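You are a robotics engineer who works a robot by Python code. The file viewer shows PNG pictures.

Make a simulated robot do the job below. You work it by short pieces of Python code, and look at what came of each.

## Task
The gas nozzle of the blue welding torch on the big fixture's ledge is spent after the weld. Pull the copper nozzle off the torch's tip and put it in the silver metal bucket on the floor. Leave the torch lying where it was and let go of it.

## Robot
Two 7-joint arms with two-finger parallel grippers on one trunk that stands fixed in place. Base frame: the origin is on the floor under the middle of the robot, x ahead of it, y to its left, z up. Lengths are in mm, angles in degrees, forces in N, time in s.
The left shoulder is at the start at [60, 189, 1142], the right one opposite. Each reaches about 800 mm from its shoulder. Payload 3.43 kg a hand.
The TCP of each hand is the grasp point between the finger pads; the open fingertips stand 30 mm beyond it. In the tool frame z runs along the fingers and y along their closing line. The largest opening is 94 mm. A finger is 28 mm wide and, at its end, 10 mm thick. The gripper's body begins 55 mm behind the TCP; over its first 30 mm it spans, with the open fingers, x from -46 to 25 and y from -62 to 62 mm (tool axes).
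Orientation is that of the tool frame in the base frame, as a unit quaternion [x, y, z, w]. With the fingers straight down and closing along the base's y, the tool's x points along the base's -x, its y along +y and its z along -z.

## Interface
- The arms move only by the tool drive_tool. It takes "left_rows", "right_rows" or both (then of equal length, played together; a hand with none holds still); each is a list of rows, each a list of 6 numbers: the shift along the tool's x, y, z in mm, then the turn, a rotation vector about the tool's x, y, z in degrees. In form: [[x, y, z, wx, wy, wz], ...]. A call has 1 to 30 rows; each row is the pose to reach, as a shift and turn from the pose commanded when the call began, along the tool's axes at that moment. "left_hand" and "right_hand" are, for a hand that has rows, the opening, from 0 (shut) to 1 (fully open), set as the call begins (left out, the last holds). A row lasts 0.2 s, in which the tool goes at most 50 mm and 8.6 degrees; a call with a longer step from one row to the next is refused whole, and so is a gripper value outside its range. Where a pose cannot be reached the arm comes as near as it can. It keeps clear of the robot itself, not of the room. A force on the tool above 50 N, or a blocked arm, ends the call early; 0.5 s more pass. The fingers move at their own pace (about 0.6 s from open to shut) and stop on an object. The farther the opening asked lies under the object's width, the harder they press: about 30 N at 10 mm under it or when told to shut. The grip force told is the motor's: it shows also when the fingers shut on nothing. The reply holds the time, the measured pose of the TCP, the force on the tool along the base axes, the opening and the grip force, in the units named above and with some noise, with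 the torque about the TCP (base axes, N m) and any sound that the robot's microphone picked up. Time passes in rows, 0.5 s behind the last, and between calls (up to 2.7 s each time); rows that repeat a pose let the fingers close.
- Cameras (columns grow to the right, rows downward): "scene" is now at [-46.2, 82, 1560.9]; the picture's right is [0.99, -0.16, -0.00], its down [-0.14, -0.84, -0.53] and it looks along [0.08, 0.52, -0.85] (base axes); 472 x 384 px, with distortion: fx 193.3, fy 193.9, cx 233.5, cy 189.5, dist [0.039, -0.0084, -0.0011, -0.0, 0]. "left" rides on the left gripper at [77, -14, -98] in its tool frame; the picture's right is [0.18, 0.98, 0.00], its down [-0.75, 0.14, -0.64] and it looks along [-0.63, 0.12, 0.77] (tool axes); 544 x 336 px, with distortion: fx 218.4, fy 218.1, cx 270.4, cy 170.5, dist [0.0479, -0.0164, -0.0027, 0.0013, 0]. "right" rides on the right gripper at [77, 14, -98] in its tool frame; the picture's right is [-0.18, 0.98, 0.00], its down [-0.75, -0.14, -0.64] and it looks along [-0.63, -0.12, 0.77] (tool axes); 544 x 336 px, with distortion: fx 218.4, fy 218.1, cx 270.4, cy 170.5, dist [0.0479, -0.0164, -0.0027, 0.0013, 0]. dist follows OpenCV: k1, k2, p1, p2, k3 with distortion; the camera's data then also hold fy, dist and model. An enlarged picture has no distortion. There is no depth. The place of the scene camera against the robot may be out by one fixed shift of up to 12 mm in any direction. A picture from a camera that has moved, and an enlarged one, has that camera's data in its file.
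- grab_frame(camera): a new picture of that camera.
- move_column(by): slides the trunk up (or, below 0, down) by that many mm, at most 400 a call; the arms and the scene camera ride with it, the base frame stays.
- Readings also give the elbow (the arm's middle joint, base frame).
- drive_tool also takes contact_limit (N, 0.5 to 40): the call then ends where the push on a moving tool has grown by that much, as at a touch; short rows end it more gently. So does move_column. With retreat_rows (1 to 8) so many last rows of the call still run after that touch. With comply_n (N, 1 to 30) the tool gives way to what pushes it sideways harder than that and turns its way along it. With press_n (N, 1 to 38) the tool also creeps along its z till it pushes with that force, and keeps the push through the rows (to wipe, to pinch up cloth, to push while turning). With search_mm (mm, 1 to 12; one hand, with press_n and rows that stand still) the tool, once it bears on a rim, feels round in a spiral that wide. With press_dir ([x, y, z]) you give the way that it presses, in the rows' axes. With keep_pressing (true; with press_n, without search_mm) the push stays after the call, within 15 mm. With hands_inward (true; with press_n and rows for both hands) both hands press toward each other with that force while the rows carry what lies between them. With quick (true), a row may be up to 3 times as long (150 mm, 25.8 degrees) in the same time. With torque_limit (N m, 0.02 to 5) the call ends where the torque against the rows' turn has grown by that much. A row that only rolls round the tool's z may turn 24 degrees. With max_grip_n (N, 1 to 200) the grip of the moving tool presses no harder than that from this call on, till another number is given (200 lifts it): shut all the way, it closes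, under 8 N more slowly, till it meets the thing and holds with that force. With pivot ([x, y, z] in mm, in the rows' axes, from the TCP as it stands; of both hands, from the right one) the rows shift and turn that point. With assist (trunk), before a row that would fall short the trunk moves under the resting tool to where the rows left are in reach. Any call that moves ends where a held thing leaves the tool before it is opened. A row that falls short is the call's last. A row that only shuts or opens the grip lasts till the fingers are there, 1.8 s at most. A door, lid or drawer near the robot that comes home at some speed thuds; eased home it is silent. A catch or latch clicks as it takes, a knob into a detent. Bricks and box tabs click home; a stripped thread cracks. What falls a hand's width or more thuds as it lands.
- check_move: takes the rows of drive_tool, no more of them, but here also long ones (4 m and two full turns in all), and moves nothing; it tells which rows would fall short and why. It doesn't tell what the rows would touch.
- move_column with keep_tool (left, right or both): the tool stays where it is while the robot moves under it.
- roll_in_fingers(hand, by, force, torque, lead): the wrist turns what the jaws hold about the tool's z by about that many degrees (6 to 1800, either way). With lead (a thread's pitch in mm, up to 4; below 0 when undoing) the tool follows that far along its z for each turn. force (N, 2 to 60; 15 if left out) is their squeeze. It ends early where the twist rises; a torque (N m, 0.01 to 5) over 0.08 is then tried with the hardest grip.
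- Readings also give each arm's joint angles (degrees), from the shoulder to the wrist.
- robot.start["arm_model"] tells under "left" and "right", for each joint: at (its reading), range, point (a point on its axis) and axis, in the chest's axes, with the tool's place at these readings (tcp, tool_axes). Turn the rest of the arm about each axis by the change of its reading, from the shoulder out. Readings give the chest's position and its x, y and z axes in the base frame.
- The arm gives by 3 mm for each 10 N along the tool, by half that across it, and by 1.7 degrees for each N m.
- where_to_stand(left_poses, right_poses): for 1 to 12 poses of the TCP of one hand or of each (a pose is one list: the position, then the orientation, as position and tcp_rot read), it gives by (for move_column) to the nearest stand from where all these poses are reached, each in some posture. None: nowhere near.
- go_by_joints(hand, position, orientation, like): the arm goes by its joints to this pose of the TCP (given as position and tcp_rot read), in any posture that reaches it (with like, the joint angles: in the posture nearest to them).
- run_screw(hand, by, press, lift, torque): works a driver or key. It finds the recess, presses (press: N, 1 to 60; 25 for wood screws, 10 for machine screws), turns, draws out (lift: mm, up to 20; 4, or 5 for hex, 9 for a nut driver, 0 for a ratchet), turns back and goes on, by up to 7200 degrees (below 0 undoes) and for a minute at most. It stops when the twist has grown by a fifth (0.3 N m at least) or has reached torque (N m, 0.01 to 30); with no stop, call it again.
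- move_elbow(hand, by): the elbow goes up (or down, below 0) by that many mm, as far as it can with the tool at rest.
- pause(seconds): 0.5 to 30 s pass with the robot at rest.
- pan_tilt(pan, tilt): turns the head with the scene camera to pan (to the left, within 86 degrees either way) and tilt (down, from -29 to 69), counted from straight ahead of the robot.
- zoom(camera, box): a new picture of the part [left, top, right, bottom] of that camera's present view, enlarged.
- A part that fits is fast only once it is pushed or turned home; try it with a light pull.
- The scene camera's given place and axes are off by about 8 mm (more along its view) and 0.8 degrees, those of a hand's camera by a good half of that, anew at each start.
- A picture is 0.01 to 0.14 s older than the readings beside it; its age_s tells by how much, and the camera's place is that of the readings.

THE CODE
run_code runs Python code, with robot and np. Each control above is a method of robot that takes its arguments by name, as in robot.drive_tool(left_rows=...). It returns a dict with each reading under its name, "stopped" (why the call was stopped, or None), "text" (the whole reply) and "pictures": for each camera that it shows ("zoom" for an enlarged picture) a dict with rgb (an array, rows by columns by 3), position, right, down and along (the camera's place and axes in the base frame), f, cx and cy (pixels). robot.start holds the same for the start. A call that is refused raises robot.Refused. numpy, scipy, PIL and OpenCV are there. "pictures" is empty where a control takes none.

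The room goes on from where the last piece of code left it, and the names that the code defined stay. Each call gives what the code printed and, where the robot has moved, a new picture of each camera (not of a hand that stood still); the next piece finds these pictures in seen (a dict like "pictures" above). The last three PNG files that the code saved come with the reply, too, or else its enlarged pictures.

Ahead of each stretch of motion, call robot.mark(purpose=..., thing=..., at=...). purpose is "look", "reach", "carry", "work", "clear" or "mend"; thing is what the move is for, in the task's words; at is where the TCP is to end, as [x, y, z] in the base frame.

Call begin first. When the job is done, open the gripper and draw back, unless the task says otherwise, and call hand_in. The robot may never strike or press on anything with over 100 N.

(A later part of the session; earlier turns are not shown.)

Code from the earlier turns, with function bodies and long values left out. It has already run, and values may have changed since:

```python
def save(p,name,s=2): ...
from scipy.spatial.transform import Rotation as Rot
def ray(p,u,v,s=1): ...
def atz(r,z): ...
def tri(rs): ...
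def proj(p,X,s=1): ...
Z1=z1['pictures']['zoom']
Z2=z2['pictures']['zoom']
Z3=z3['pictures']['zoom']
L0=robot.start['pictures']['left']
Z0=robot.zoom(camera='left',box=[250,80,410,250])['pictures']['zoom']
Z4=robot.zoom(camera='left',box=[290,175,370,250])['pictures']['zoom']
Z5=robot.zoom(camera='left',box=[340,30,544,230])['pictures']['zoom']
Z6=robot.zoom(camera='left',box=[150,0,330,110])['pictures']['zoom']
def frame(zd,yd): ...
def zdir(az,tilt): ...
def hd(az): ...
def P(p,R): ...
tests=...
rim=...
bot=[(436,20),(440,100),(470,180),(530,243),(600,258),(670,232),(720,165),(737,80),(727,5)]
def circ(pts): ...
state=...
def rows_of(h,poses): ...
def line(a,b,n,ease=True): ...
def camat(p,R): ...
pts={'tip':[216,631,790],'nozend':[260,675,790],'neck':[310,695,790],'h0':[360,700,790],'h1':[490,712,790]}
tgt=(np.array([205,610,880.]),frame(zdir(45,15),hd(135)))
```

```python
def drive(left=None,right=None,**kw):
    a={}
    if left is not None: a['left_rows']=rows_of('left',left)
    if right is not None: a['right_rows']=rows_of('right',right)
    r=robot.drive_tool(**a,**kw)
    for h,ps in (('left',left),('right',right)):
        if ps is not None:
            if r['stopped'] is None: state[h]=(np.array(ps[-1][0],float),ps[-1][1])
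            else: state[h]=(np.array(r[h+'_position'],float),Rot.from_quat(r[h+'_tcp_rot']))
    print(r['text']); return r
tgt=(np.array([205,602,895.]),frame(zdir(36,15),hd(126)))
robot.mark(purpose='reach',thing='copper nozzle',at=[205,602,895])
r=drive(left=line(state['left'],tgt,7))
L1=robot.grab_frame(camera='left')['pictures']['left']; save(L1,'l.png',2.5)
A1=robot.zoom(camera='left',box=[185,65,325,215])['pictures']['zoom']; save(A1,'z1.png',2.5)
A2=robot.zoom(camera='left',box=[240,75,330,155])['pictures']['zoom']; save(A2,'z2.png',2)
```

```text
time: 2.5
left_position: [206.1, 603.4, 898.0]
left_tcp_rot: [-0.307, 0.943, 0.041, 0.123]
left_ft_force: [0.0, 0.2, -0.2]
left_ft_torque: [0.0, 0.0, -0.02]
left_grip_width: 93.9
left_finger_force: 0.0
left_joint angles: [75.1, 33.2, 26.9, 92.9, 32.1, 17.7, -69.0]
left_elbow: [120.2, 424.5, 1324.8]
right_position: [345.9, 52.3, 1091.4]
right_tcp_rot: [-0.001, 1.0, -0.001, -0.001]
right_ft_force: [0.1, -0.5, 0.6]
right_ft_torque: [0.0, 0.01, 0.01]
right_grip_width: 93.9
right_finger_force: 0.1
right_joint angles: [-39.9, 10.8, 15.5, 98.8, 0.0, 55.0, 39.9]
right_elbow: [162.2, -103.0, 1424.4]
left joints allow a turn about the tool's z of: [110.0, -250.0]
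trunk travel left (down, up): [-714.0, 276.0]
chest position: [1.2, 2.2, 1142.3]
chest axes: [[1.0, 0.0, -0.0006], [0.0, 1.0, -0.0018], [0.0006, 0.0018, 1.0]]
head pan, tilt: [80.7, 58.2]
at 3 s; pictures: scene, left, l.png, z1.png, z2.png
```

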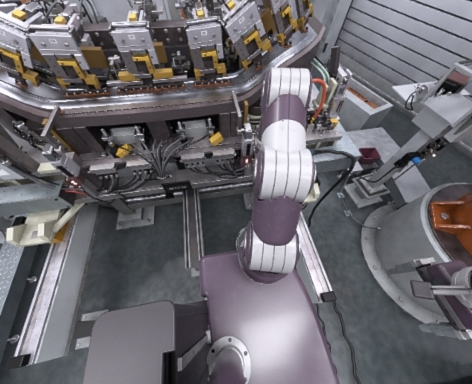

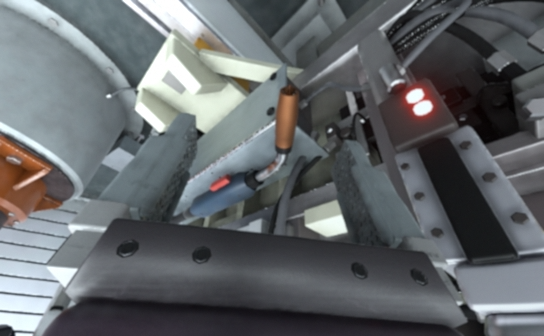

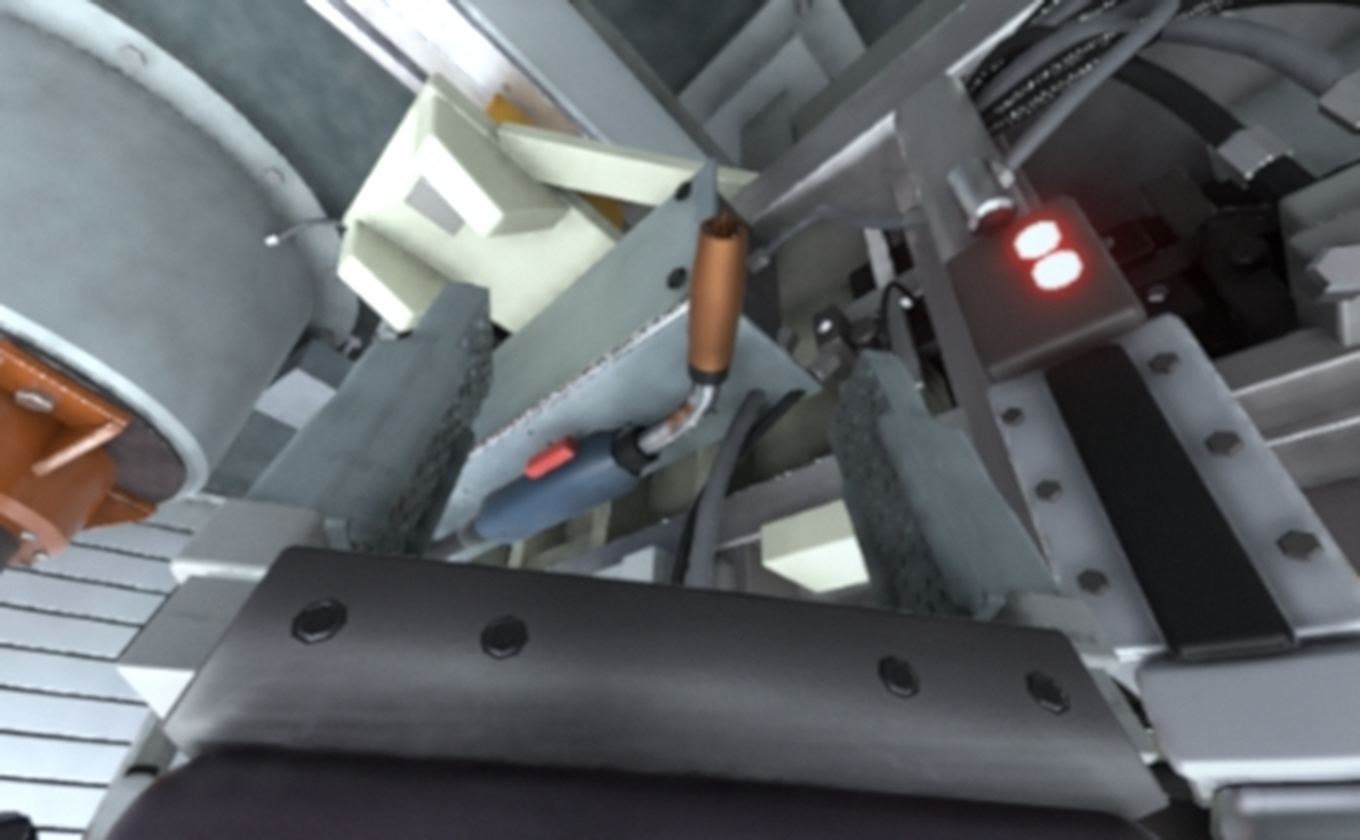

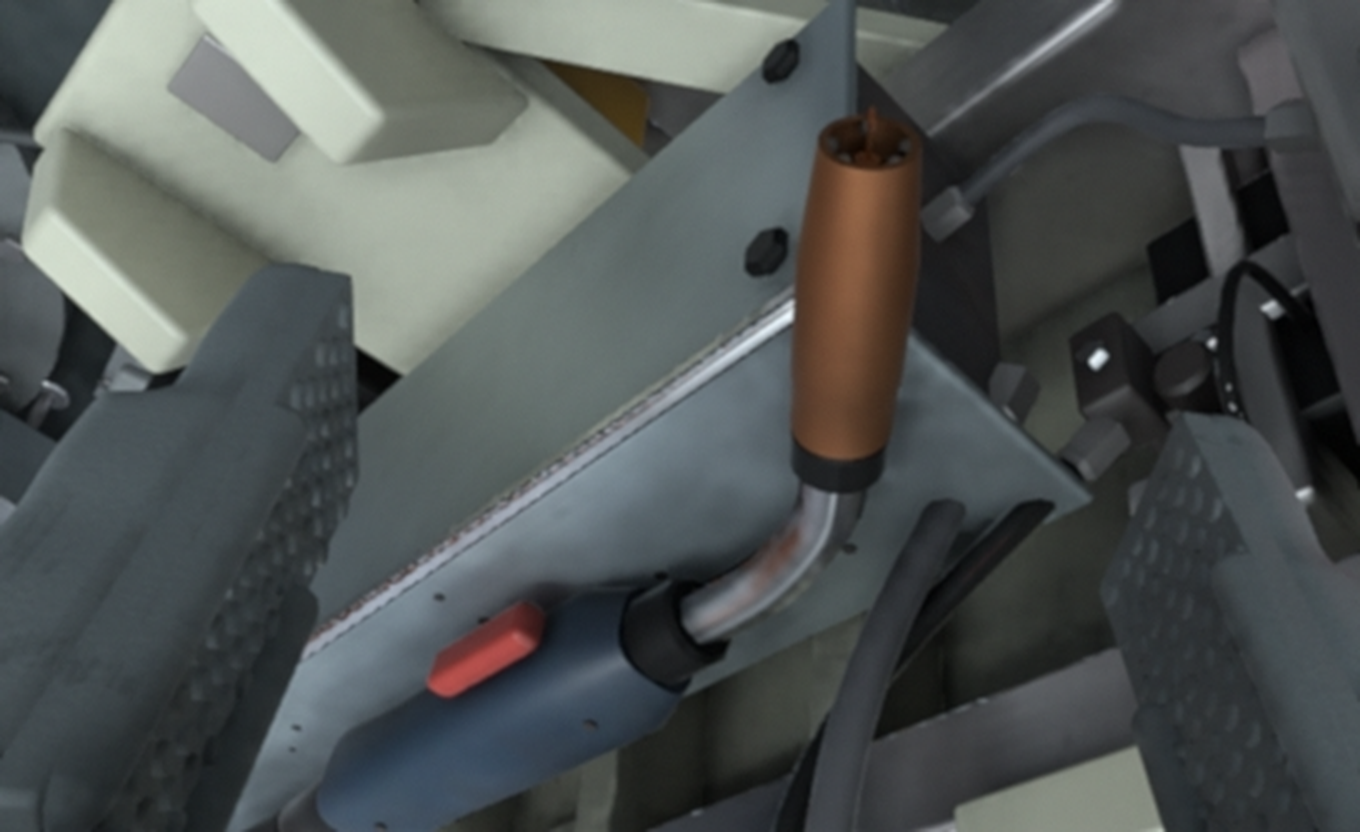

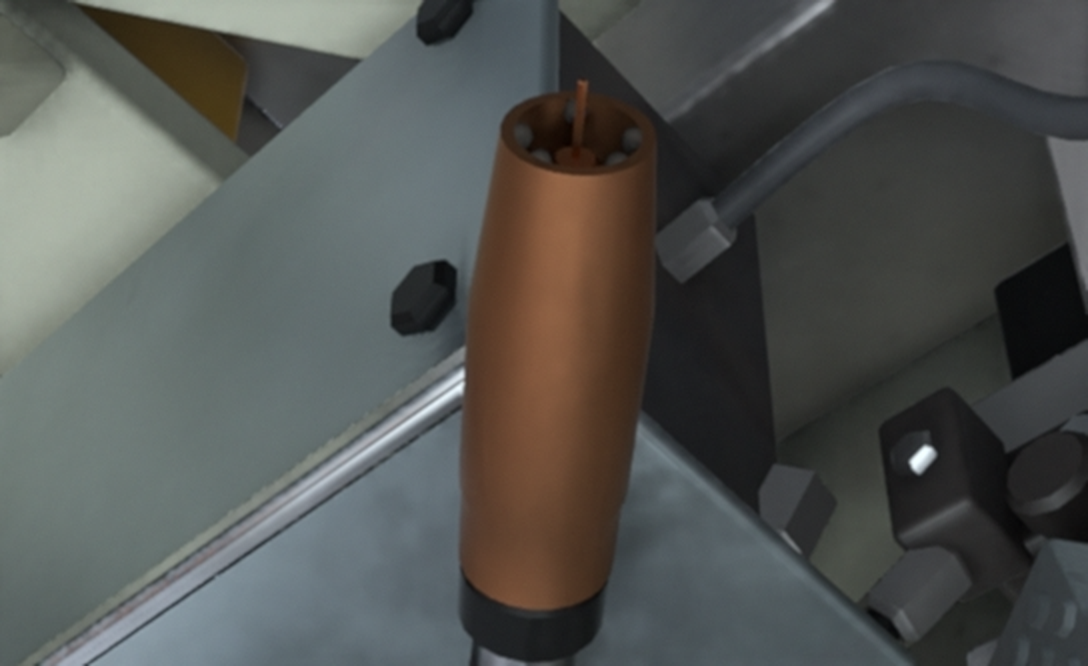

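```python
print('wire tip',tri([ray(Z3,406,187,2),ray(A2,583,83,2)]))
print('mouth',tri([ray(Z3,428,229,2),ray(A2,578,133,2)]))
print('bolt',tri([ray(Z3,400,473,2),ray(A2,420,296,2)]))
print('hole1',tri([ray(Z4,429,223,2),ray(A1,439,597,2.5)]))
print('hole2',tri([ray(Z4,350,495,2),ray(A1,296,728,2.5)]))
print('hole3',tri([ray(Z4,359,532,2),ray(A1,292,749,2.5)]))
print('screw rear',tri([ray(Z4,500,559,2),ray(A1,381,825,2.5)]))
print('trig front top',tri([ray(Z4,540,207,2),ray(A1,530,640,2.5)]))
print('trig rear',tri([ray(Z4,480,332,2),ray(A1,442,692,2.5)]))
print('ledge far corner',tri([ray(Z5,735,450,2.5),ray(A1,1092,498,2.5)]))
print('led',tri([ray(L0,1046,165,2.5),ray(L1,1047,255,2.5)]))
print('bolt b',tri([ray(Z5,878,315,2.5),ray(L1,1012,414,2.5)]))
print('bolt b3',tri([ray(Z5,1027,407,2.5),ray(L1,1092,580,2.5)]))
print('bolt a3',tri([ray(Z5,1170,237,2.5),ray(L1,1298,545,2.5)]))
print('cream',tri([ray(Z5,745,652,2.5),ray(L1,762,527,2.5)]),tri([ray(Z5,765,688,2.5),ray(L1,765,565,2.5)]))
for h in (780,790,800,810):
    print(h,'mouth',atz(ray(A2,578,133,2),h),'rear',atz(ray(A2,535,570,2),h),'bend',atz(ray(A1,815,560,2.5),h),'hfront',atz(ray(A1,700,615,2.5),h),'hrear',atz(ray(L1,485,525,2.5),h))
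    print('  d',np.linalg.norm(atz(ray(A2,463,420,2),h)-atz(ray(A2,638,435,2),h)))
```

```text
wire tip (array([206.075, 622.462, 801.073]), [0.8322054026610028, 0.8322054026610516])
mouth (array([210.661, 627.07 , 800.349]), [0.8774373010607246, 0.8774373010607383])
bolt (array([258.625, 649.89 , 767.205]), [0.9826071801901491, 0.9826071801901383])
hole1 (array([396.39 , 665.347, 786.174]), [0.8944514844284193, 0.8944514844285227])
hole2 (array([497.587, 677.595, 787.01 ]), [0.9712603525797723, 0.9712603525796706])
hole3 (array([513.739, 684.895, 786.476]), [0.8755382620713459, 0.8755382620710304])
screw rear (array([468.854, 700.934, 821.094]), [0.9985658893225476, 0.9985658893225835])
trig front top (array([363.887, 675.307, 808.71 ]), [1.7553669840968786, 1.755366984096888])
trig rear (array([405.498, 676.923, 807.738]), [1.463206424220921, 1.4632064242210896])
ledge far corner (array([235.706, 736.699, 792.747]), [0.9010200012016649, 0.9010200012015553])
led (array([131.797, 673.025, 840.133]), [0.2704609311405067, 0.2704609311404512])
bolt b (array([154.752, 682.927, 878.993]), [0.7413282787285677, 0.7413282787286417])
bolt b3 (array([152.131, 683.322, 925.951]), [0.7072281237353649, 0.7072281237353237])
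bolt a3 (array([119.898, 682.532, 926.355]), [0.556636708456975, 0.5566367084570931])
cream (array([272.82 , 729.941, 861.322]), [1.0100143604941398, 1.010014360494058]) (array([267.663, 723.053, 883.395]), [1.267399770908092, 1.267399770908213])
780 mouth [218.729 637.997 780.   ] rear [273.218 693.173 780.   ] bend [310.785 726.184 780.   ] hfront [353.559 724.716 780.   ] hrear [553.106 725.006 780.   ]
  d 24.919991705159074
790 mouth [214.306 632.646 790.   ] rear [265.983 684.975 790.   ] bend [301.612 716.283 790.   ] hfront [342.178 714.89  790.   ] hrear [531.429 715.165 790.   ]
  d 23.634130420063062
800 mouth [209.882 627.295 800.   ] rear [258.747 676.777 800.   ] bend [292.438 706.382 800.   ] hfront [330.797 705.065 800.   ] hrear [509.752 705.325 800.   ]
  d 22.348269134967175
810 mouth [205.458 621.945 810.   ] rear [251.512 668.579 810.   ] bend [283.264 696.48  810.   ] hfront [319.417 695.24  810.   ] hrear [488.074 695.485 810.   ]
  d 21.06240784987125
at 3 s; pictures: none, as the robot has not moved
```

```python
A3=robot.zoom(camera='left',box=[340,60,544,336])['pictures']['zoom']; save(A3,'z1.png',2.5)
A4=robot.zoom(camera='scene',box=[372,235,472,345])['pictures']['zoom']; save(A4,'z2.png',2)
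A5=robot.zoom(camera='scene',box=[220,100,300,180])['pictures']['zoom']; save(A5,'z3.png',2)
```

```text
at 3 s; pictures: z1.png, z2.png, z3.png
```

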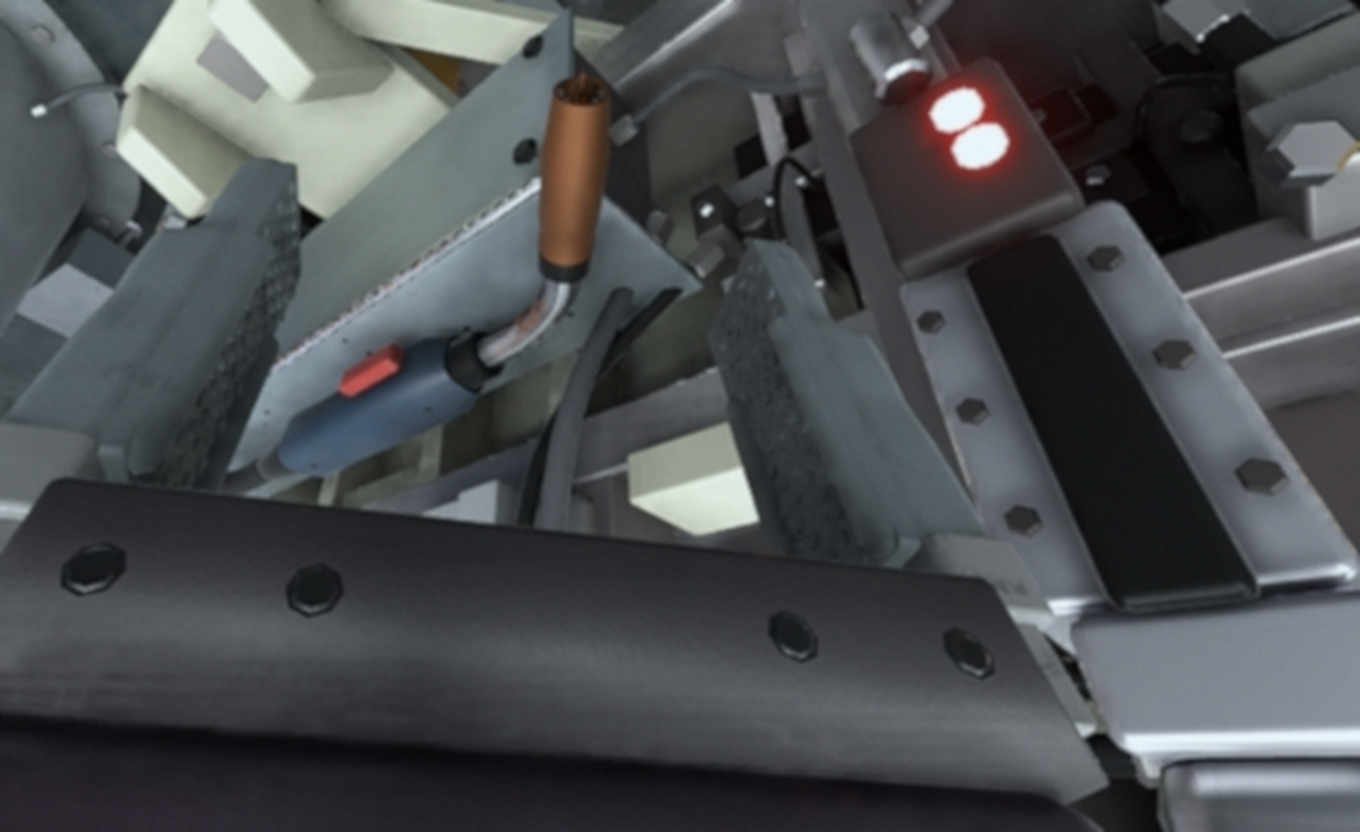

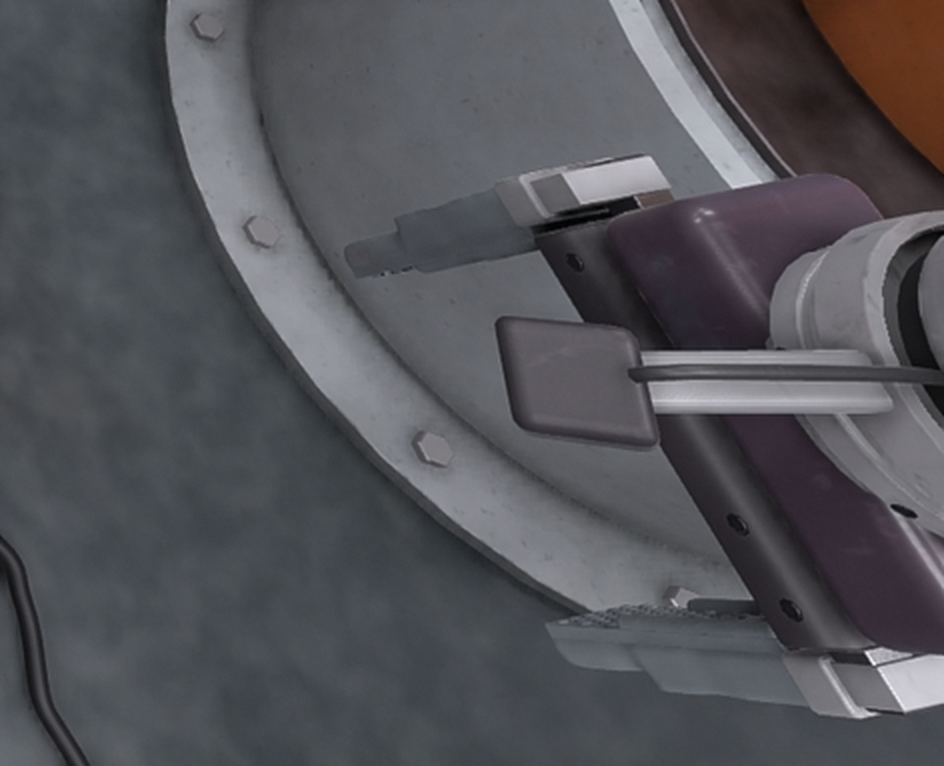

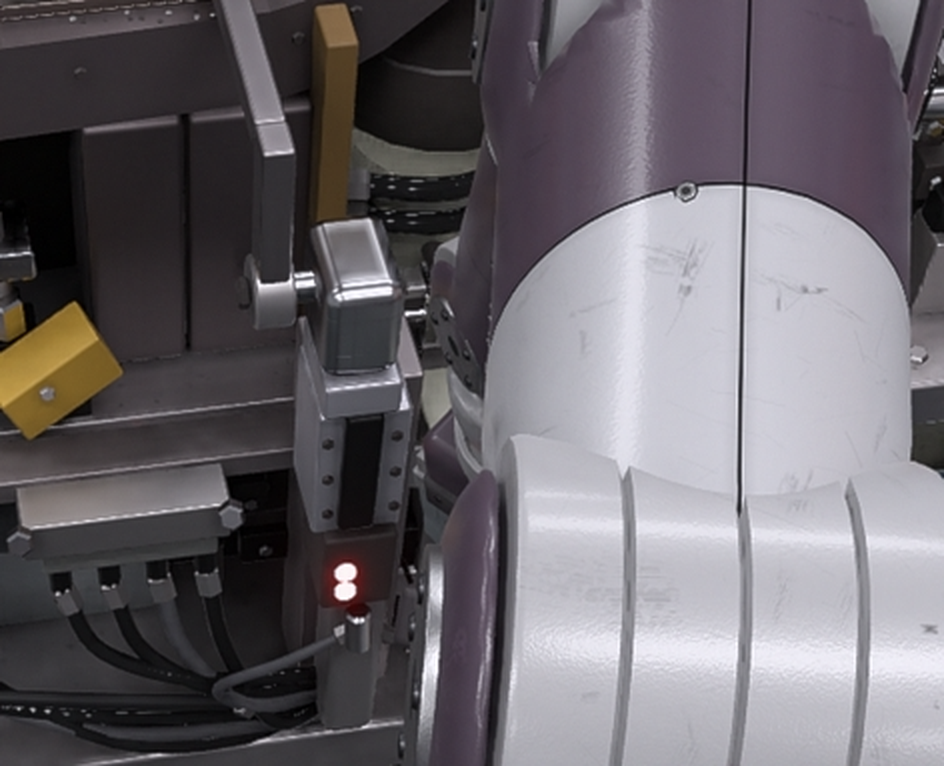

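```python
from scipy.interpolate import CubicSpline
from scipy.spatial.transform import RotationSpline
def spline(keys,n,w=None):
    ps=np.array([k[0] for k in keys],float); Rs=Rot.from_quat([k[1].as_quat() for k in keys])
    d=[max(np.linalg.norm(ps[i+1]-ps[i])/50,np.degrees((Rs[i].inv()*Rs[i+1]).magnitude())/8.6,1e-3) for i in range(len(keys)-1)]
    if w is not None: d=np.array(d)*w
    t=np.r_[0,np.cumsum(d)];t/=t[-1]
    from scipy.interpolate import PchipInterpolator
    cp=PchipInterpolator(t,ps); cr=PchipInterpolator(t,(Rs[0].inv()*Rs).as_rotvec())
    s=np.arange(1,n+1)/n; s=0.5*s+0.5*(3*s*s-2*s**3)
    return [(cp(x),Rs[0]*Rot.from_rotvec(cr(x))) for x in s]
ax=hd(45.5); nn=hd(135.5); mouth=np.array([210.3,627.2,800.3])
zt=np.cos(np.radians(8))*(np.array([0,0,-1.])*np.cos(np.radians(20))+nn*np.sin(np.radians(20)))+ax*np.sin(np.radians(8))
Rg=frame(zt,np.cross(ax,zt)*np.sign(np.cross(ax,zt)@nn))
gp=mouth+ax*30; pg=gp-10*zt
print(Rg.as_matrix(),pg)
path=spline([state['left'],(pg-45*zt,Rg),(pg,Rg)],10,w=[1,1.6])
body=np.array([[x,y,z] for x in np.linspace(-46,25,8) for y in (62,) for z in np.linspace(-55,-125,4)]+[[77+dx,-14+dy,-98] for dx in(-22,22) for dy in(-22,22)])
for p,R in path:
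    W=p+R.apply(body); d=np.hypot(np.maximum(0,np.maximum(W[:,0]-161,110-W[:,0])),np.maximum(0,np.where(W[:,2]<875,670,680)-W[:,1])); print(p,d.min().round())
print(robot.check_move(left_rows=rows_of('left',path+[(pg-80*ax,Rg)]))['text'])
robot.mark(purpose='reach',thing='copper nozzle',at=[float(x) for x in pg])
r=drive(left=path,left_hand=0.55)
L2=robot.grab_frame(camera='left')['pictures']['left']; save(L2,'l.png',2.5)
B1=robot.zoom(camera='left',box=[170,90,370,260])['pictures']['zoom']; save(B1,'z1.png',2.5)
```

```text
[[-0.728 -0.67  -0.144]
 [-0.673  0.659  0.337]
 [-0.131  0.342 -0.931]] [232.768 645.231 809.605]
[211.063 604.686 892.79 ] 32.0
[218.526 608.4   888.813] 37.0
[226.102 612.903 882.753] 44.0
[232.614 617.95  874.648] 49.0
[237.143 623.29  864.932] 52.0
[239.155 628.662 854.359] 51.0
[238.936 633.81  842.982] 48.0
[237.496 638.479 830.296] 43.0
[235.192 642.381 818.544] 39.0
[232.768 645.231 809.605] 35.0
every row is in reach
time: 5.0
left_position: [232.1, 645.2, 814.2]
left_tcp_rot: [-0.368, 0.912, 0.184, -0.003]
left_ft_force: [-0.4, -3.3, 3.3]
left_ft_torque: [-0.12, -0.05, -0.09]
left_grip_width: 51.7
left_finger_force: 0.3
left_joint angles: [62.7, 49.6, 32.4, 71.3, -52.7, 20.5, 30.3]
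left_elbow: [190.7, 440.0, 1233.3]
right_position: [345.8, 51.2, 1091.1]
right_tcp_rot: [-0.001, 1.0, -0.001, -0.001]
right_ft_force: [0.3, 0.2, 0.1]
right_ft_torque: [-0.05, 0.02, -0.01]
right_grip_width: 93.9
right_finger_force: 0.1
right_joint angles: [-39.9, 10.8, 15.5, 98.8, 0.0, 54.9, 40.0]
right_elbow: [162.2, -103.0, 1424.4]
left joints allow a turn about the tool's z of: [210.0, -160.0]
trunk travel left (down, up): [-714.0, 276.0]
chest position: [1.3, 0.4, 1140.7]
chest axes: [[1.0, -0.0001, -0.0005], [0.0001, 1.0, -0.0008], [0.0005, 0.0008, 1.0]]
head pan, tilt: [80.7, 58.2]
at 5 s; pictures: scene, left, l.png, z1.png
```

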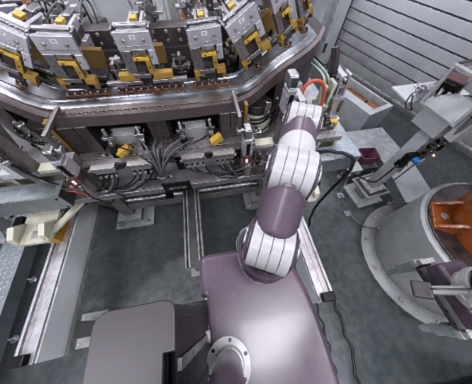

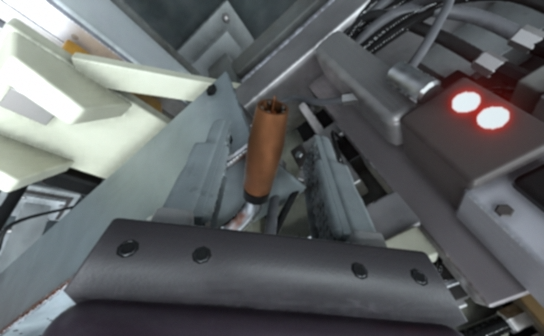

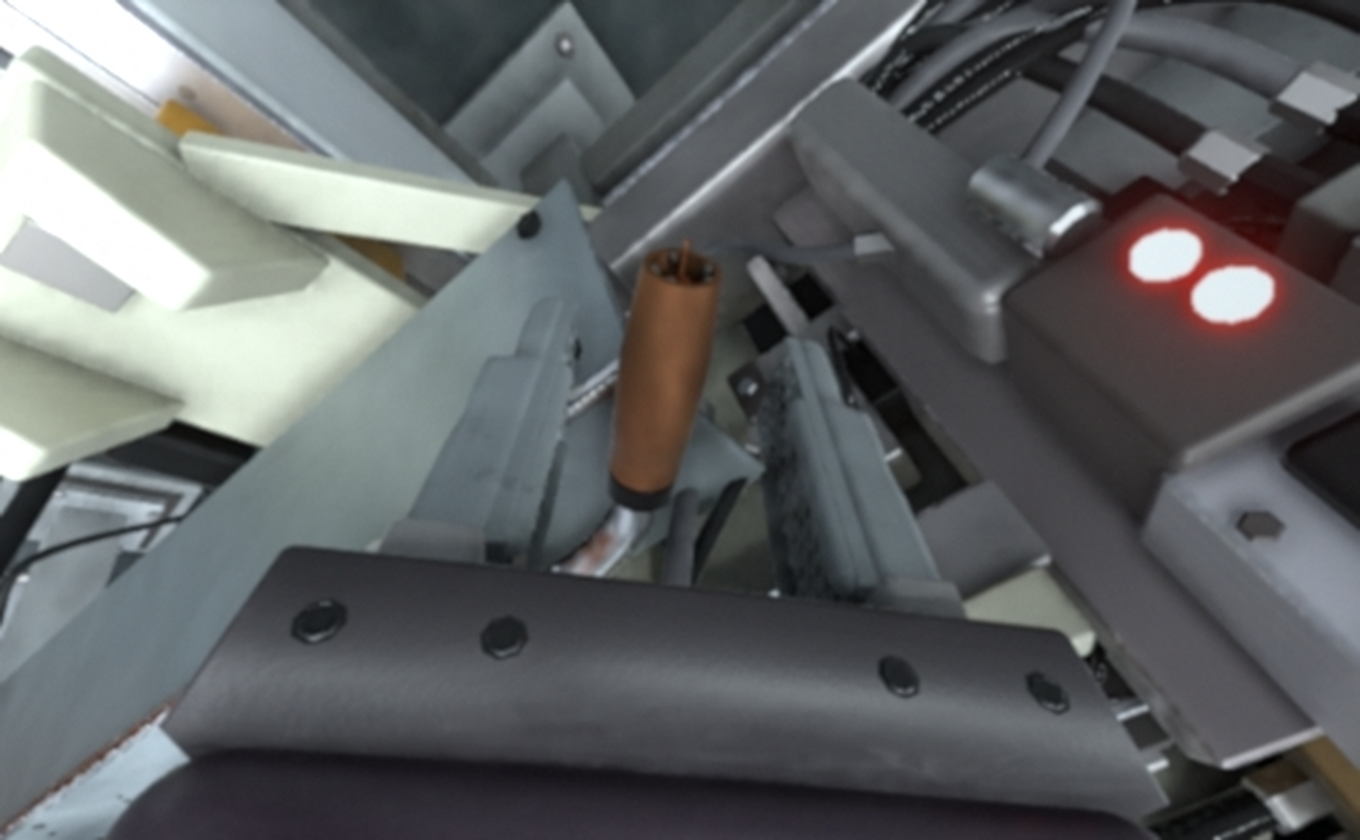

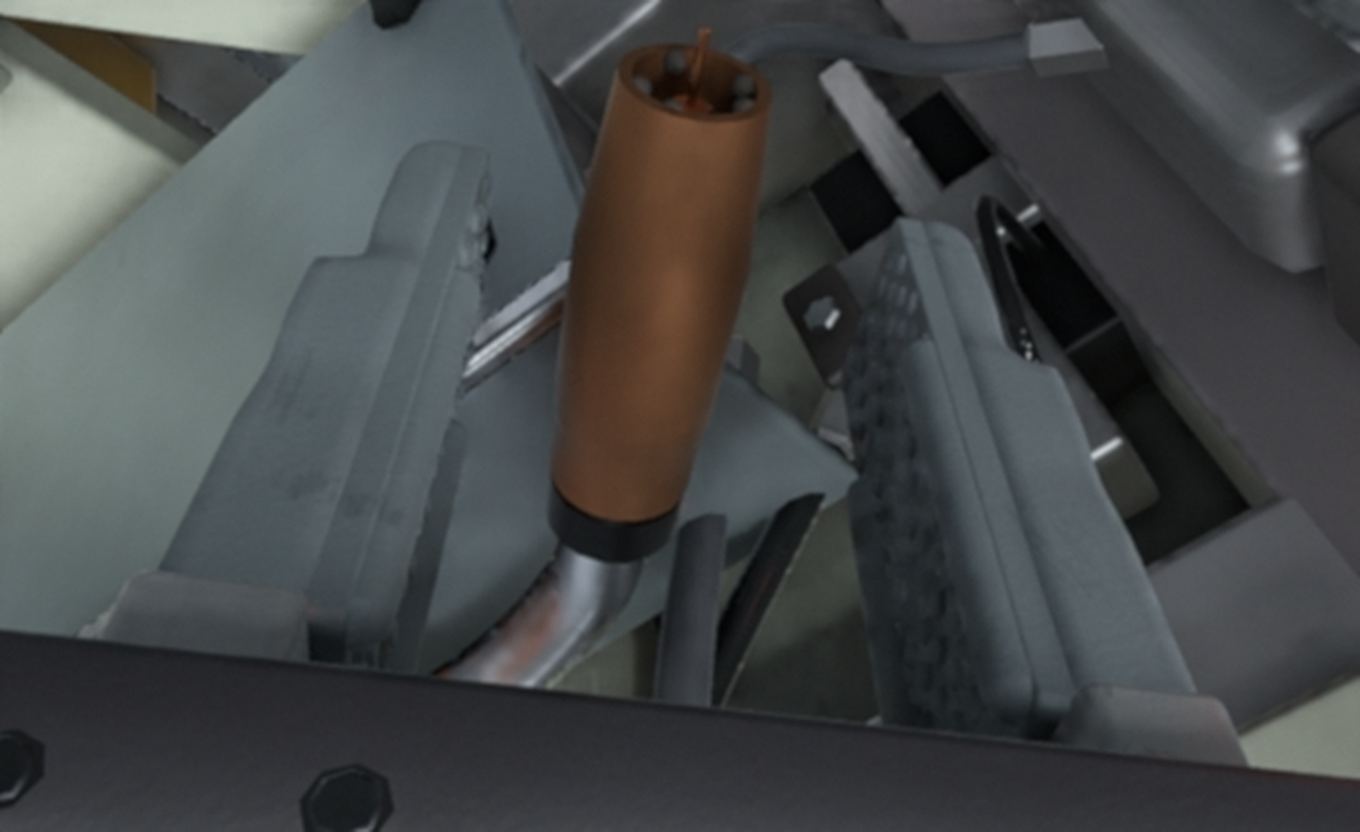

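```python
print('wire tip',tri([ray(Z3,406,187,2),ray(A2,583,83,2),ray(B1,705,31,2.5)]),tri([ray(A2,583,83,2),ray(B1,705,31,2.5)]))
m2=tri([ray(Z3,428,229,2),ray(A2,578,133,2),ray(B1,694,82,2.5)]);print('mouth',m2,tri([ray(A2,578,133,2),ray(B1,694,82,2.5)]))
r2=tri([ray(A2,535,572,2),ray(B1,616,486,2.5)]);print('rear',r2)
print('far corner',tri([ray(Z5,735,450,2.5),ray(A1,1092,498,2.5),ray(B1,860,475,2.5)]))
for h in (778,782,786,790):
    print(h,'front edge',atz(ray(A2,460,385,2),h),atz(ray(A2,80,660,2),h),atz(ray(B1,560,305,2.5),h),atz(ray(B1,470,372,2.5),h),'end edge',atz(ray(A2,642,412,2),h),atz(ray(B1,727,365,2.5),h))
pm=np.array(r['left_position']);Rm=Rot.from_quat(r['left_tcp_rot'])
print('cam in tool',Rm.inv().apply(B1['position']-pm), Rot.from_quat(robot.start['left_tcp_rot']).inv().apply(L0['position']-np.array(robot.start['left_position'])))
print('in tool',Rm.inv().apply(m2[0]-pm),Rm.inv().apply(r2[0]-pm))
# finger outline in the tool frame
def intool(rr,y):
    o,d=rr;o=Rm.inv().apply(o-pm);d=Rm.inv().apply(d);return o+d*(y-o[1])/d[1]
for uv in ((900,222),(862,310),(842,365),(855,475),(850,490),(880,720),(918,345),(1020,690)): print(uv,intool(ray(B1,*uv,2.5),25.85))
```

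```text
wire tip (array([208.93 , 625.51 , 793.411]), [1.0291762102997535, 1.0006423275342105, 0.7602153458896702]) (array([209.05 , 627.149, 790.9  ]), [0.5307025635484405, 0.5307025635485173])
mouth (array([213.358, 629.964, 793.397]), [1.0671495024251902, 1.0113916263065585, 0.723891130669896]) (array([213.583, 631.79 , 790.775]), [0.4783768815598543, 0.47837688155983205])
rear (array([262.94 , 681.072, 795.557]), [0.5721389214819561, 0.5721389214819088])
far corner (array([240.891, 745.728, 782.464]), [1.3302955060020791, 1.8397017807547045, 0.7732241128312362])
778 front edge [257.716 659.163 778.   ] [347.535 661.623 778.   ] [251.842 659.171 778.   ] [270.227 659.175 778.   ] end edge [241.766 679.813 778.   ] [242.213 694.459 778.   ]
782 front edge [255.168 656.612 782.   ] [343.153 659.022 782.   ] [249.996 655.315 782.   ] [267.723 655.319 782.   ] end edge [239.544 676.84  782.   ] [240.711 689.342 782.   ]
786 front edge [252.62  654.062 786.   ] [338.77  656.421 786.   ] [248.15  651.459 786.   ] [265.22  651.463 786.   ] end edge [237.322 673.867 786.   ] [239.209 684.224 786.   ]
790 front edge [250.072 651.511 790.   ] [334.387 653.82  790.   ] [246.304 647.603 790.   ] [262.717 647.607 790.   ] end edge [235.1   670.895 790.   ] [237.707 679.107 790.   ]
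cam in tool [ 76.508 -15.24  -97.363] [ 77.1   -12.4   -99.875]
in tool [26.604 -4.557 16.959] [-44.168  -3.197  24.989]
(900, 222) [10.508 25.85  24.134]
(862, 310) [-5.464 25.85  26.509]
(842, 365) [-15.571  25.85   26.554]
(855, 475) [-17.801  25.85    5.679]
(850, 490) [-20.306  25.85    5.32 ]
(880, 720) [-22.658  25.85  -28.589]
(918, 345) [ 6.674 25.85   2.717]
(1020, 690) [  7.731  25.85  -45.313]
at 5 s; pictures: none, as the robot has not moved
```

```python
def tray(p,u,v,s):
    o,d=ray(p,u,v,s);return Rm.inv().apply(o-pm),Rm.inv().apply(d)
for a,b in (((490,152),(900,222)),((385,640),(1030,700))):
  for zz in (30,25,-45):
    A=atz(tray(B1,*a,2.5),zz);B=atz(tray(B1,*b,2.5),zz);print(zz,A,B,(A+B)/2,B[1]-A[1])
# mouth size from 3 views -> distances
def ang(p,a,b,s): return np.arccos(ray(p,*a,s)[1]@ray(p,*b,s)[1])
angs=[ang(Z3,(358,264),(496,192),2),ang(A2,(500,130),(656,137),2),ang(B1,(616,68),(772,96),2.5)]
for M in (mouth,m2[0],np.array([213.6,631.8,790.8])):
    print(M,[a*np.linalg.norm(M-p['position']) for a,p in zip(angs,(Z3,A2,B1))])
```

```text
30 [  7.445 -27.844  30.   ] [ 7.322 27.834 30.   ] [ 7.384 -0.005 30.   ] 55.677877401202025
25 [ 10.156 -27.349  25.   ] [10.038 26.143 25.   ] [10.097 -0.603 25.   ] 53.492080683410876
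-45 [ 48.114 -20.422 -45.   ] [ 48.064   2.469 -45.   ] [ 48.089  -8.977 -45.   ] 22.890926634334892
30 [-99.091 -40.184  30.   ] [-94.658  88.615  30.   ] [-96.874  24.215  30.   ] 128.7990717610738
25 [-92.197 -39.205  25.   ] [-87.938  84.538  25.   ] [-90.068  22.666  25.   ] 123.74269027797108
-45 [  4.314 -25.495 -45.   ] [  6.137  27.458 -45.   ] [  5.225   0.981 -45.   ] 52.95334951453313
[210.3 627.2 800.3] [np.float64(16.49431096926382), np.float64(16.805557412597924), np.float64(16.659345363492694)]
[213.358 629.964 793.397] [np.float64(16.90480158223673), np.float64(17.441265443637988), np.float64(17.696278678965285)]
[213.6 631.8 790.8] [np.float64(17.056918842456618), np.float64(17.681794326737922), np.float64(18.14588948323303)]
at 5 s; pictures: none, as the robot has not moved
```

```python
pc,Rc=state['left']
M=pc+Rc.apply([28,-4.8,13.5]); ax2=Rc.apply([-0.994,0.018,0.11]); print(M,ax2,np.degrees(np.arctan2(ax2[1],ax2[0])))
print('now',pc+Rc.apply([-15,-25.85,29]),pc+Rc.apply([-17,-25.85,15]))
ax=hd(45.8);nn=hd(135.8)
def grasp(s,roll,tilt,dz):
    zt=np.cos(np.radians(tilt))*(np.array([0,0,-1.])*np.cos(np.radians(roll))+nn*np.sin(np.radians(roll)))+ax*np.sin(np.radians(tilt))
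    R=frame(zt,np.cross(ax,zt)*np.sign(np.cross(ax,zt)@nn)); return M+ax*s-dz*zt,R
for a in ((21,12,0,17),(19,12,0,17),(20,12,-5,18),(22,12,0,21),(30,10,0,23)):
    p,R=grasp(*a); W=p+R.apply(body-[0,8,0]); d=np.hypot(np.maximum(0,np.maximum(W[:,0]-161,110-W[:,0])),np.maximum(0,np.where(W[:,2]<875,670,680)-W[:,1]))
    print(a,p,'L',p+R.apply([-15,-11,29]),'R',p+R.apply([-15,11,29]),d.min())
```

```text
[213.655 627.772 791.74 ] [0.696 0.718 0.034] 45.892965088004466
now [256.837 648.062 775.74 ] [260.309 644.695 789.029]
(21, 12, 0, 17) [230.83  640.363 808.368] L [244.678 647.819 777.715] R [229.251 662.821 782.289] 29.439679832939518
(19, 12, 0, 17) [229.435 638.929 808.368] L [243.284 646.385 777.715] R [227.857 661.387 782.289] 29.34198978481411
(20, 12, -5, 18) [231.365 640.636 809.279] L [243.233 646.412 777.455] R [227.806 661.415 782.029] 36.920680479694944
(22, 12, 0, 21) [232.123 640.5   812.281] L [245.972 647.956 781.627] R [230.544 662.958 786.201] 37.32922820843648
(30, 10, 0, 23) [237.433 646.495 814.39 ] L [252.047 653.207 783.921] R [236.515 668.312 787.741] 34.788290926135616
at 5 s; pictures: none, as the robot has not moved
```

```python
pg,Rg=grasp(20.5,12,0,17.5)
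robot.mark(purpose='reach',thing='copper nozzle',at=[float(x) for x in pg])
def brief(r,hs=('left',)):
    print('t',r['time'],'stopped',r['stopped'],{k:v for k,v in r.items() if k not in ('text','pictures','time','stopped') and not k.startswith(('left','right','chest a','head','trunk'))})
    for h in hs: print(' ',h,r[h+'_position'],r[h+'_tcp_rot'],'F',r[h+'_ft_force'],'T',r[h+'_ft_torque'],'w',r[h+'_grip_width'],r[h+'_finger_force'],r[h+'_joint angles'])
def drive(left=None,right=None,full=False,**kw):
    a={}
    if left is not None: a['left_rows']=rows_of('left',left)
    if right is not None: a['right_rows']=rows_of('right',right)
    r=robot.drive_tool(**a,**kw)
    for h,ps in (('left',left),('right',right)):
        if ps is not None:
            if r['stopped'] is None: state[h]=(np.array(ps[-1][0],float),ps[-1][1])
            else: state[h]=(np.array(r[h+'_position'],float),Rot.from_quat(r[h+'_tcp_rot']))
    print('\n'.join(l for l in r['text'].split('\n') if not l.startswith(('chest axes','head pan','trunk travel')) and (full or right is not None or not l.startswith('right')))); return r
r=drive(left=line(state['left'],(pg,Rg),3))
if np.linalg.norm(r['left_ft_force'])<2.5:
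    C0=robot.zoom(camera='left',box=[170,90,370,260])['pictures']['zoom']; save(C0,'z0.png',2.5)
    r=drive(left=[state['left']],left_hand=0.0)
C1=robot.zoom(camera='left',box=[170,90,370,260])['pictures']['zoom']; save(C1,'z1.png',2.5)
```

```text
time: 5.9
left_position: [229.5, 641.2, 811.8]
left_tcp_rot: [-0.386, 0.917, 0.097, -0.041]
left_ft_force: [-0.4, 0.4, 0.1]
left_ft_torque: [0.03, 0.03, -0.01]
left_grip_width: 51.7
left_finger_force: 0.1
left_joint angles: [64.5, 58.4, 17.7, 73.1, -24.2, 29.0, 2.3]
left_elbow: [188.4, 459.8, 1227.5]
left joints allow a turn about the tool's z of: [170.0, -170.0]
chest position: [1.8, 2.4, 1141.6]
time: 6.7
left_position: [230.3, 639.2, 810.3]
left_tcp_rot: [-0.385, 0.917, 0.098, -0.041]
left_ft_force: [4.4, -4.2, 0.1]
left_mean force: [1.69, -2.21, -0.43]
left_ft_torque: [-0.21, -0.04, -0.06]
left_grip_width: 19.0
left_finger_force: 30.0
left_joint angles: [64.5, 58.3, 18.0, 73.3, -24.4, 28.6, 2.4]
left_elbow: [187.7, 457.5, 1231.1]
left joints allow a turn about the tool's z of: [170.0, -170.0]
chest position: [1.7, 2.4, 1142.4]
at 7 s; pictures: scene, left, z0.png, z1.png
```

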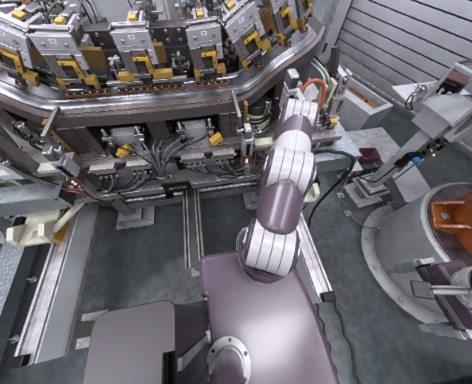

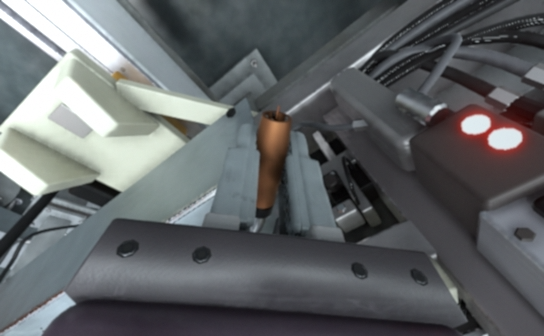

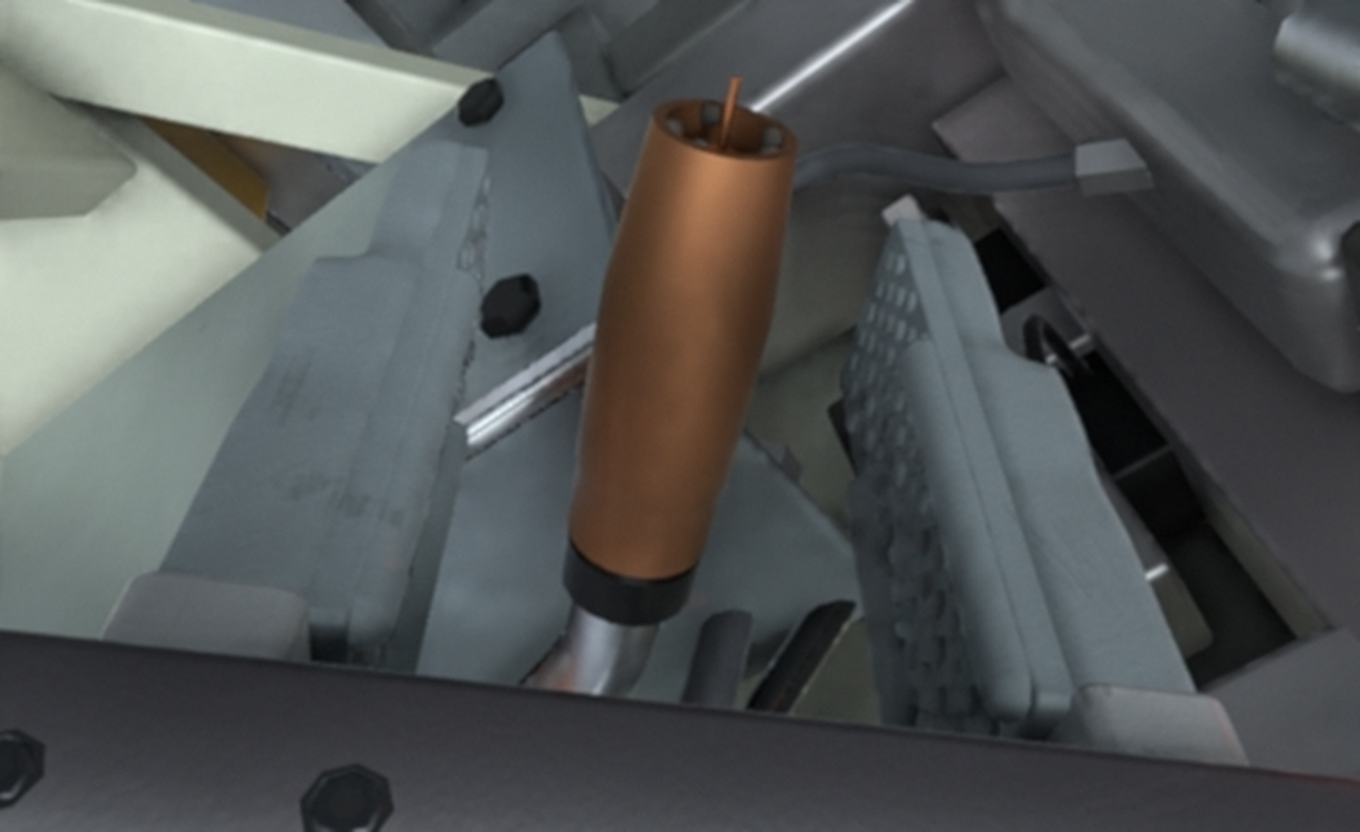

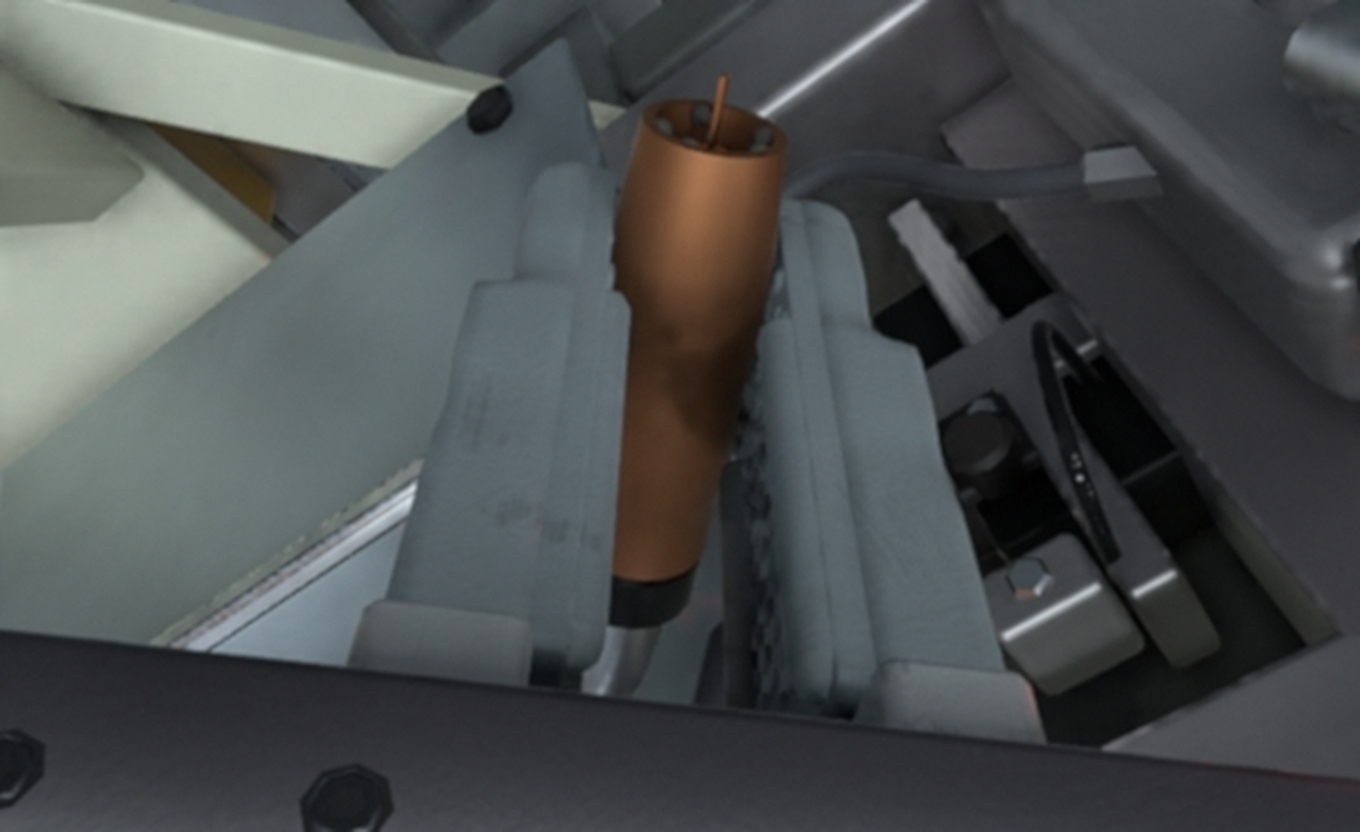

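```python
robot.mark(purpose='work',thing='copper nozzle',at=[float(x) for x in pg-8*ax])
r=drive(left=line(state['left'],(pg-8*ax,Rg),4,ease=False),contact_limit=30)
C2=robot.zoom(camera='left',box=[170,90,370,260])['pictures']['zoom']; save(C2,'z1.png',2.5)
S2=robot.zoom(camera='scene',box=[300,110,400,200])['pictures']['zoom']; save(S2,'z2.png',2)
```

```text
time: 8.0
left_position: [225.4, 635.1, 812.3]
left_tcp_rot: [-0.386, 0.916, 0.1, -0.039]
left_ft_force: [1.1, 0.4, 0.9]
left_ft_torque: [0.08, -0.07, 0.01]
left_grip_width: 18.7
left_finger_force: 29.7
left_joint angles: [64.8, 56.6, 19.3, 75.1, -26.3, 26.9, 4.4]
left_elbow: [186.7, 455.4, 1236.1]
left joints allow a turn about the tool's z of: [170.0, -170.0]
chest position: [0.1, 2.9, 1141.1]
at 8 s; pictures: scene, left, z1.png, z2.png
```

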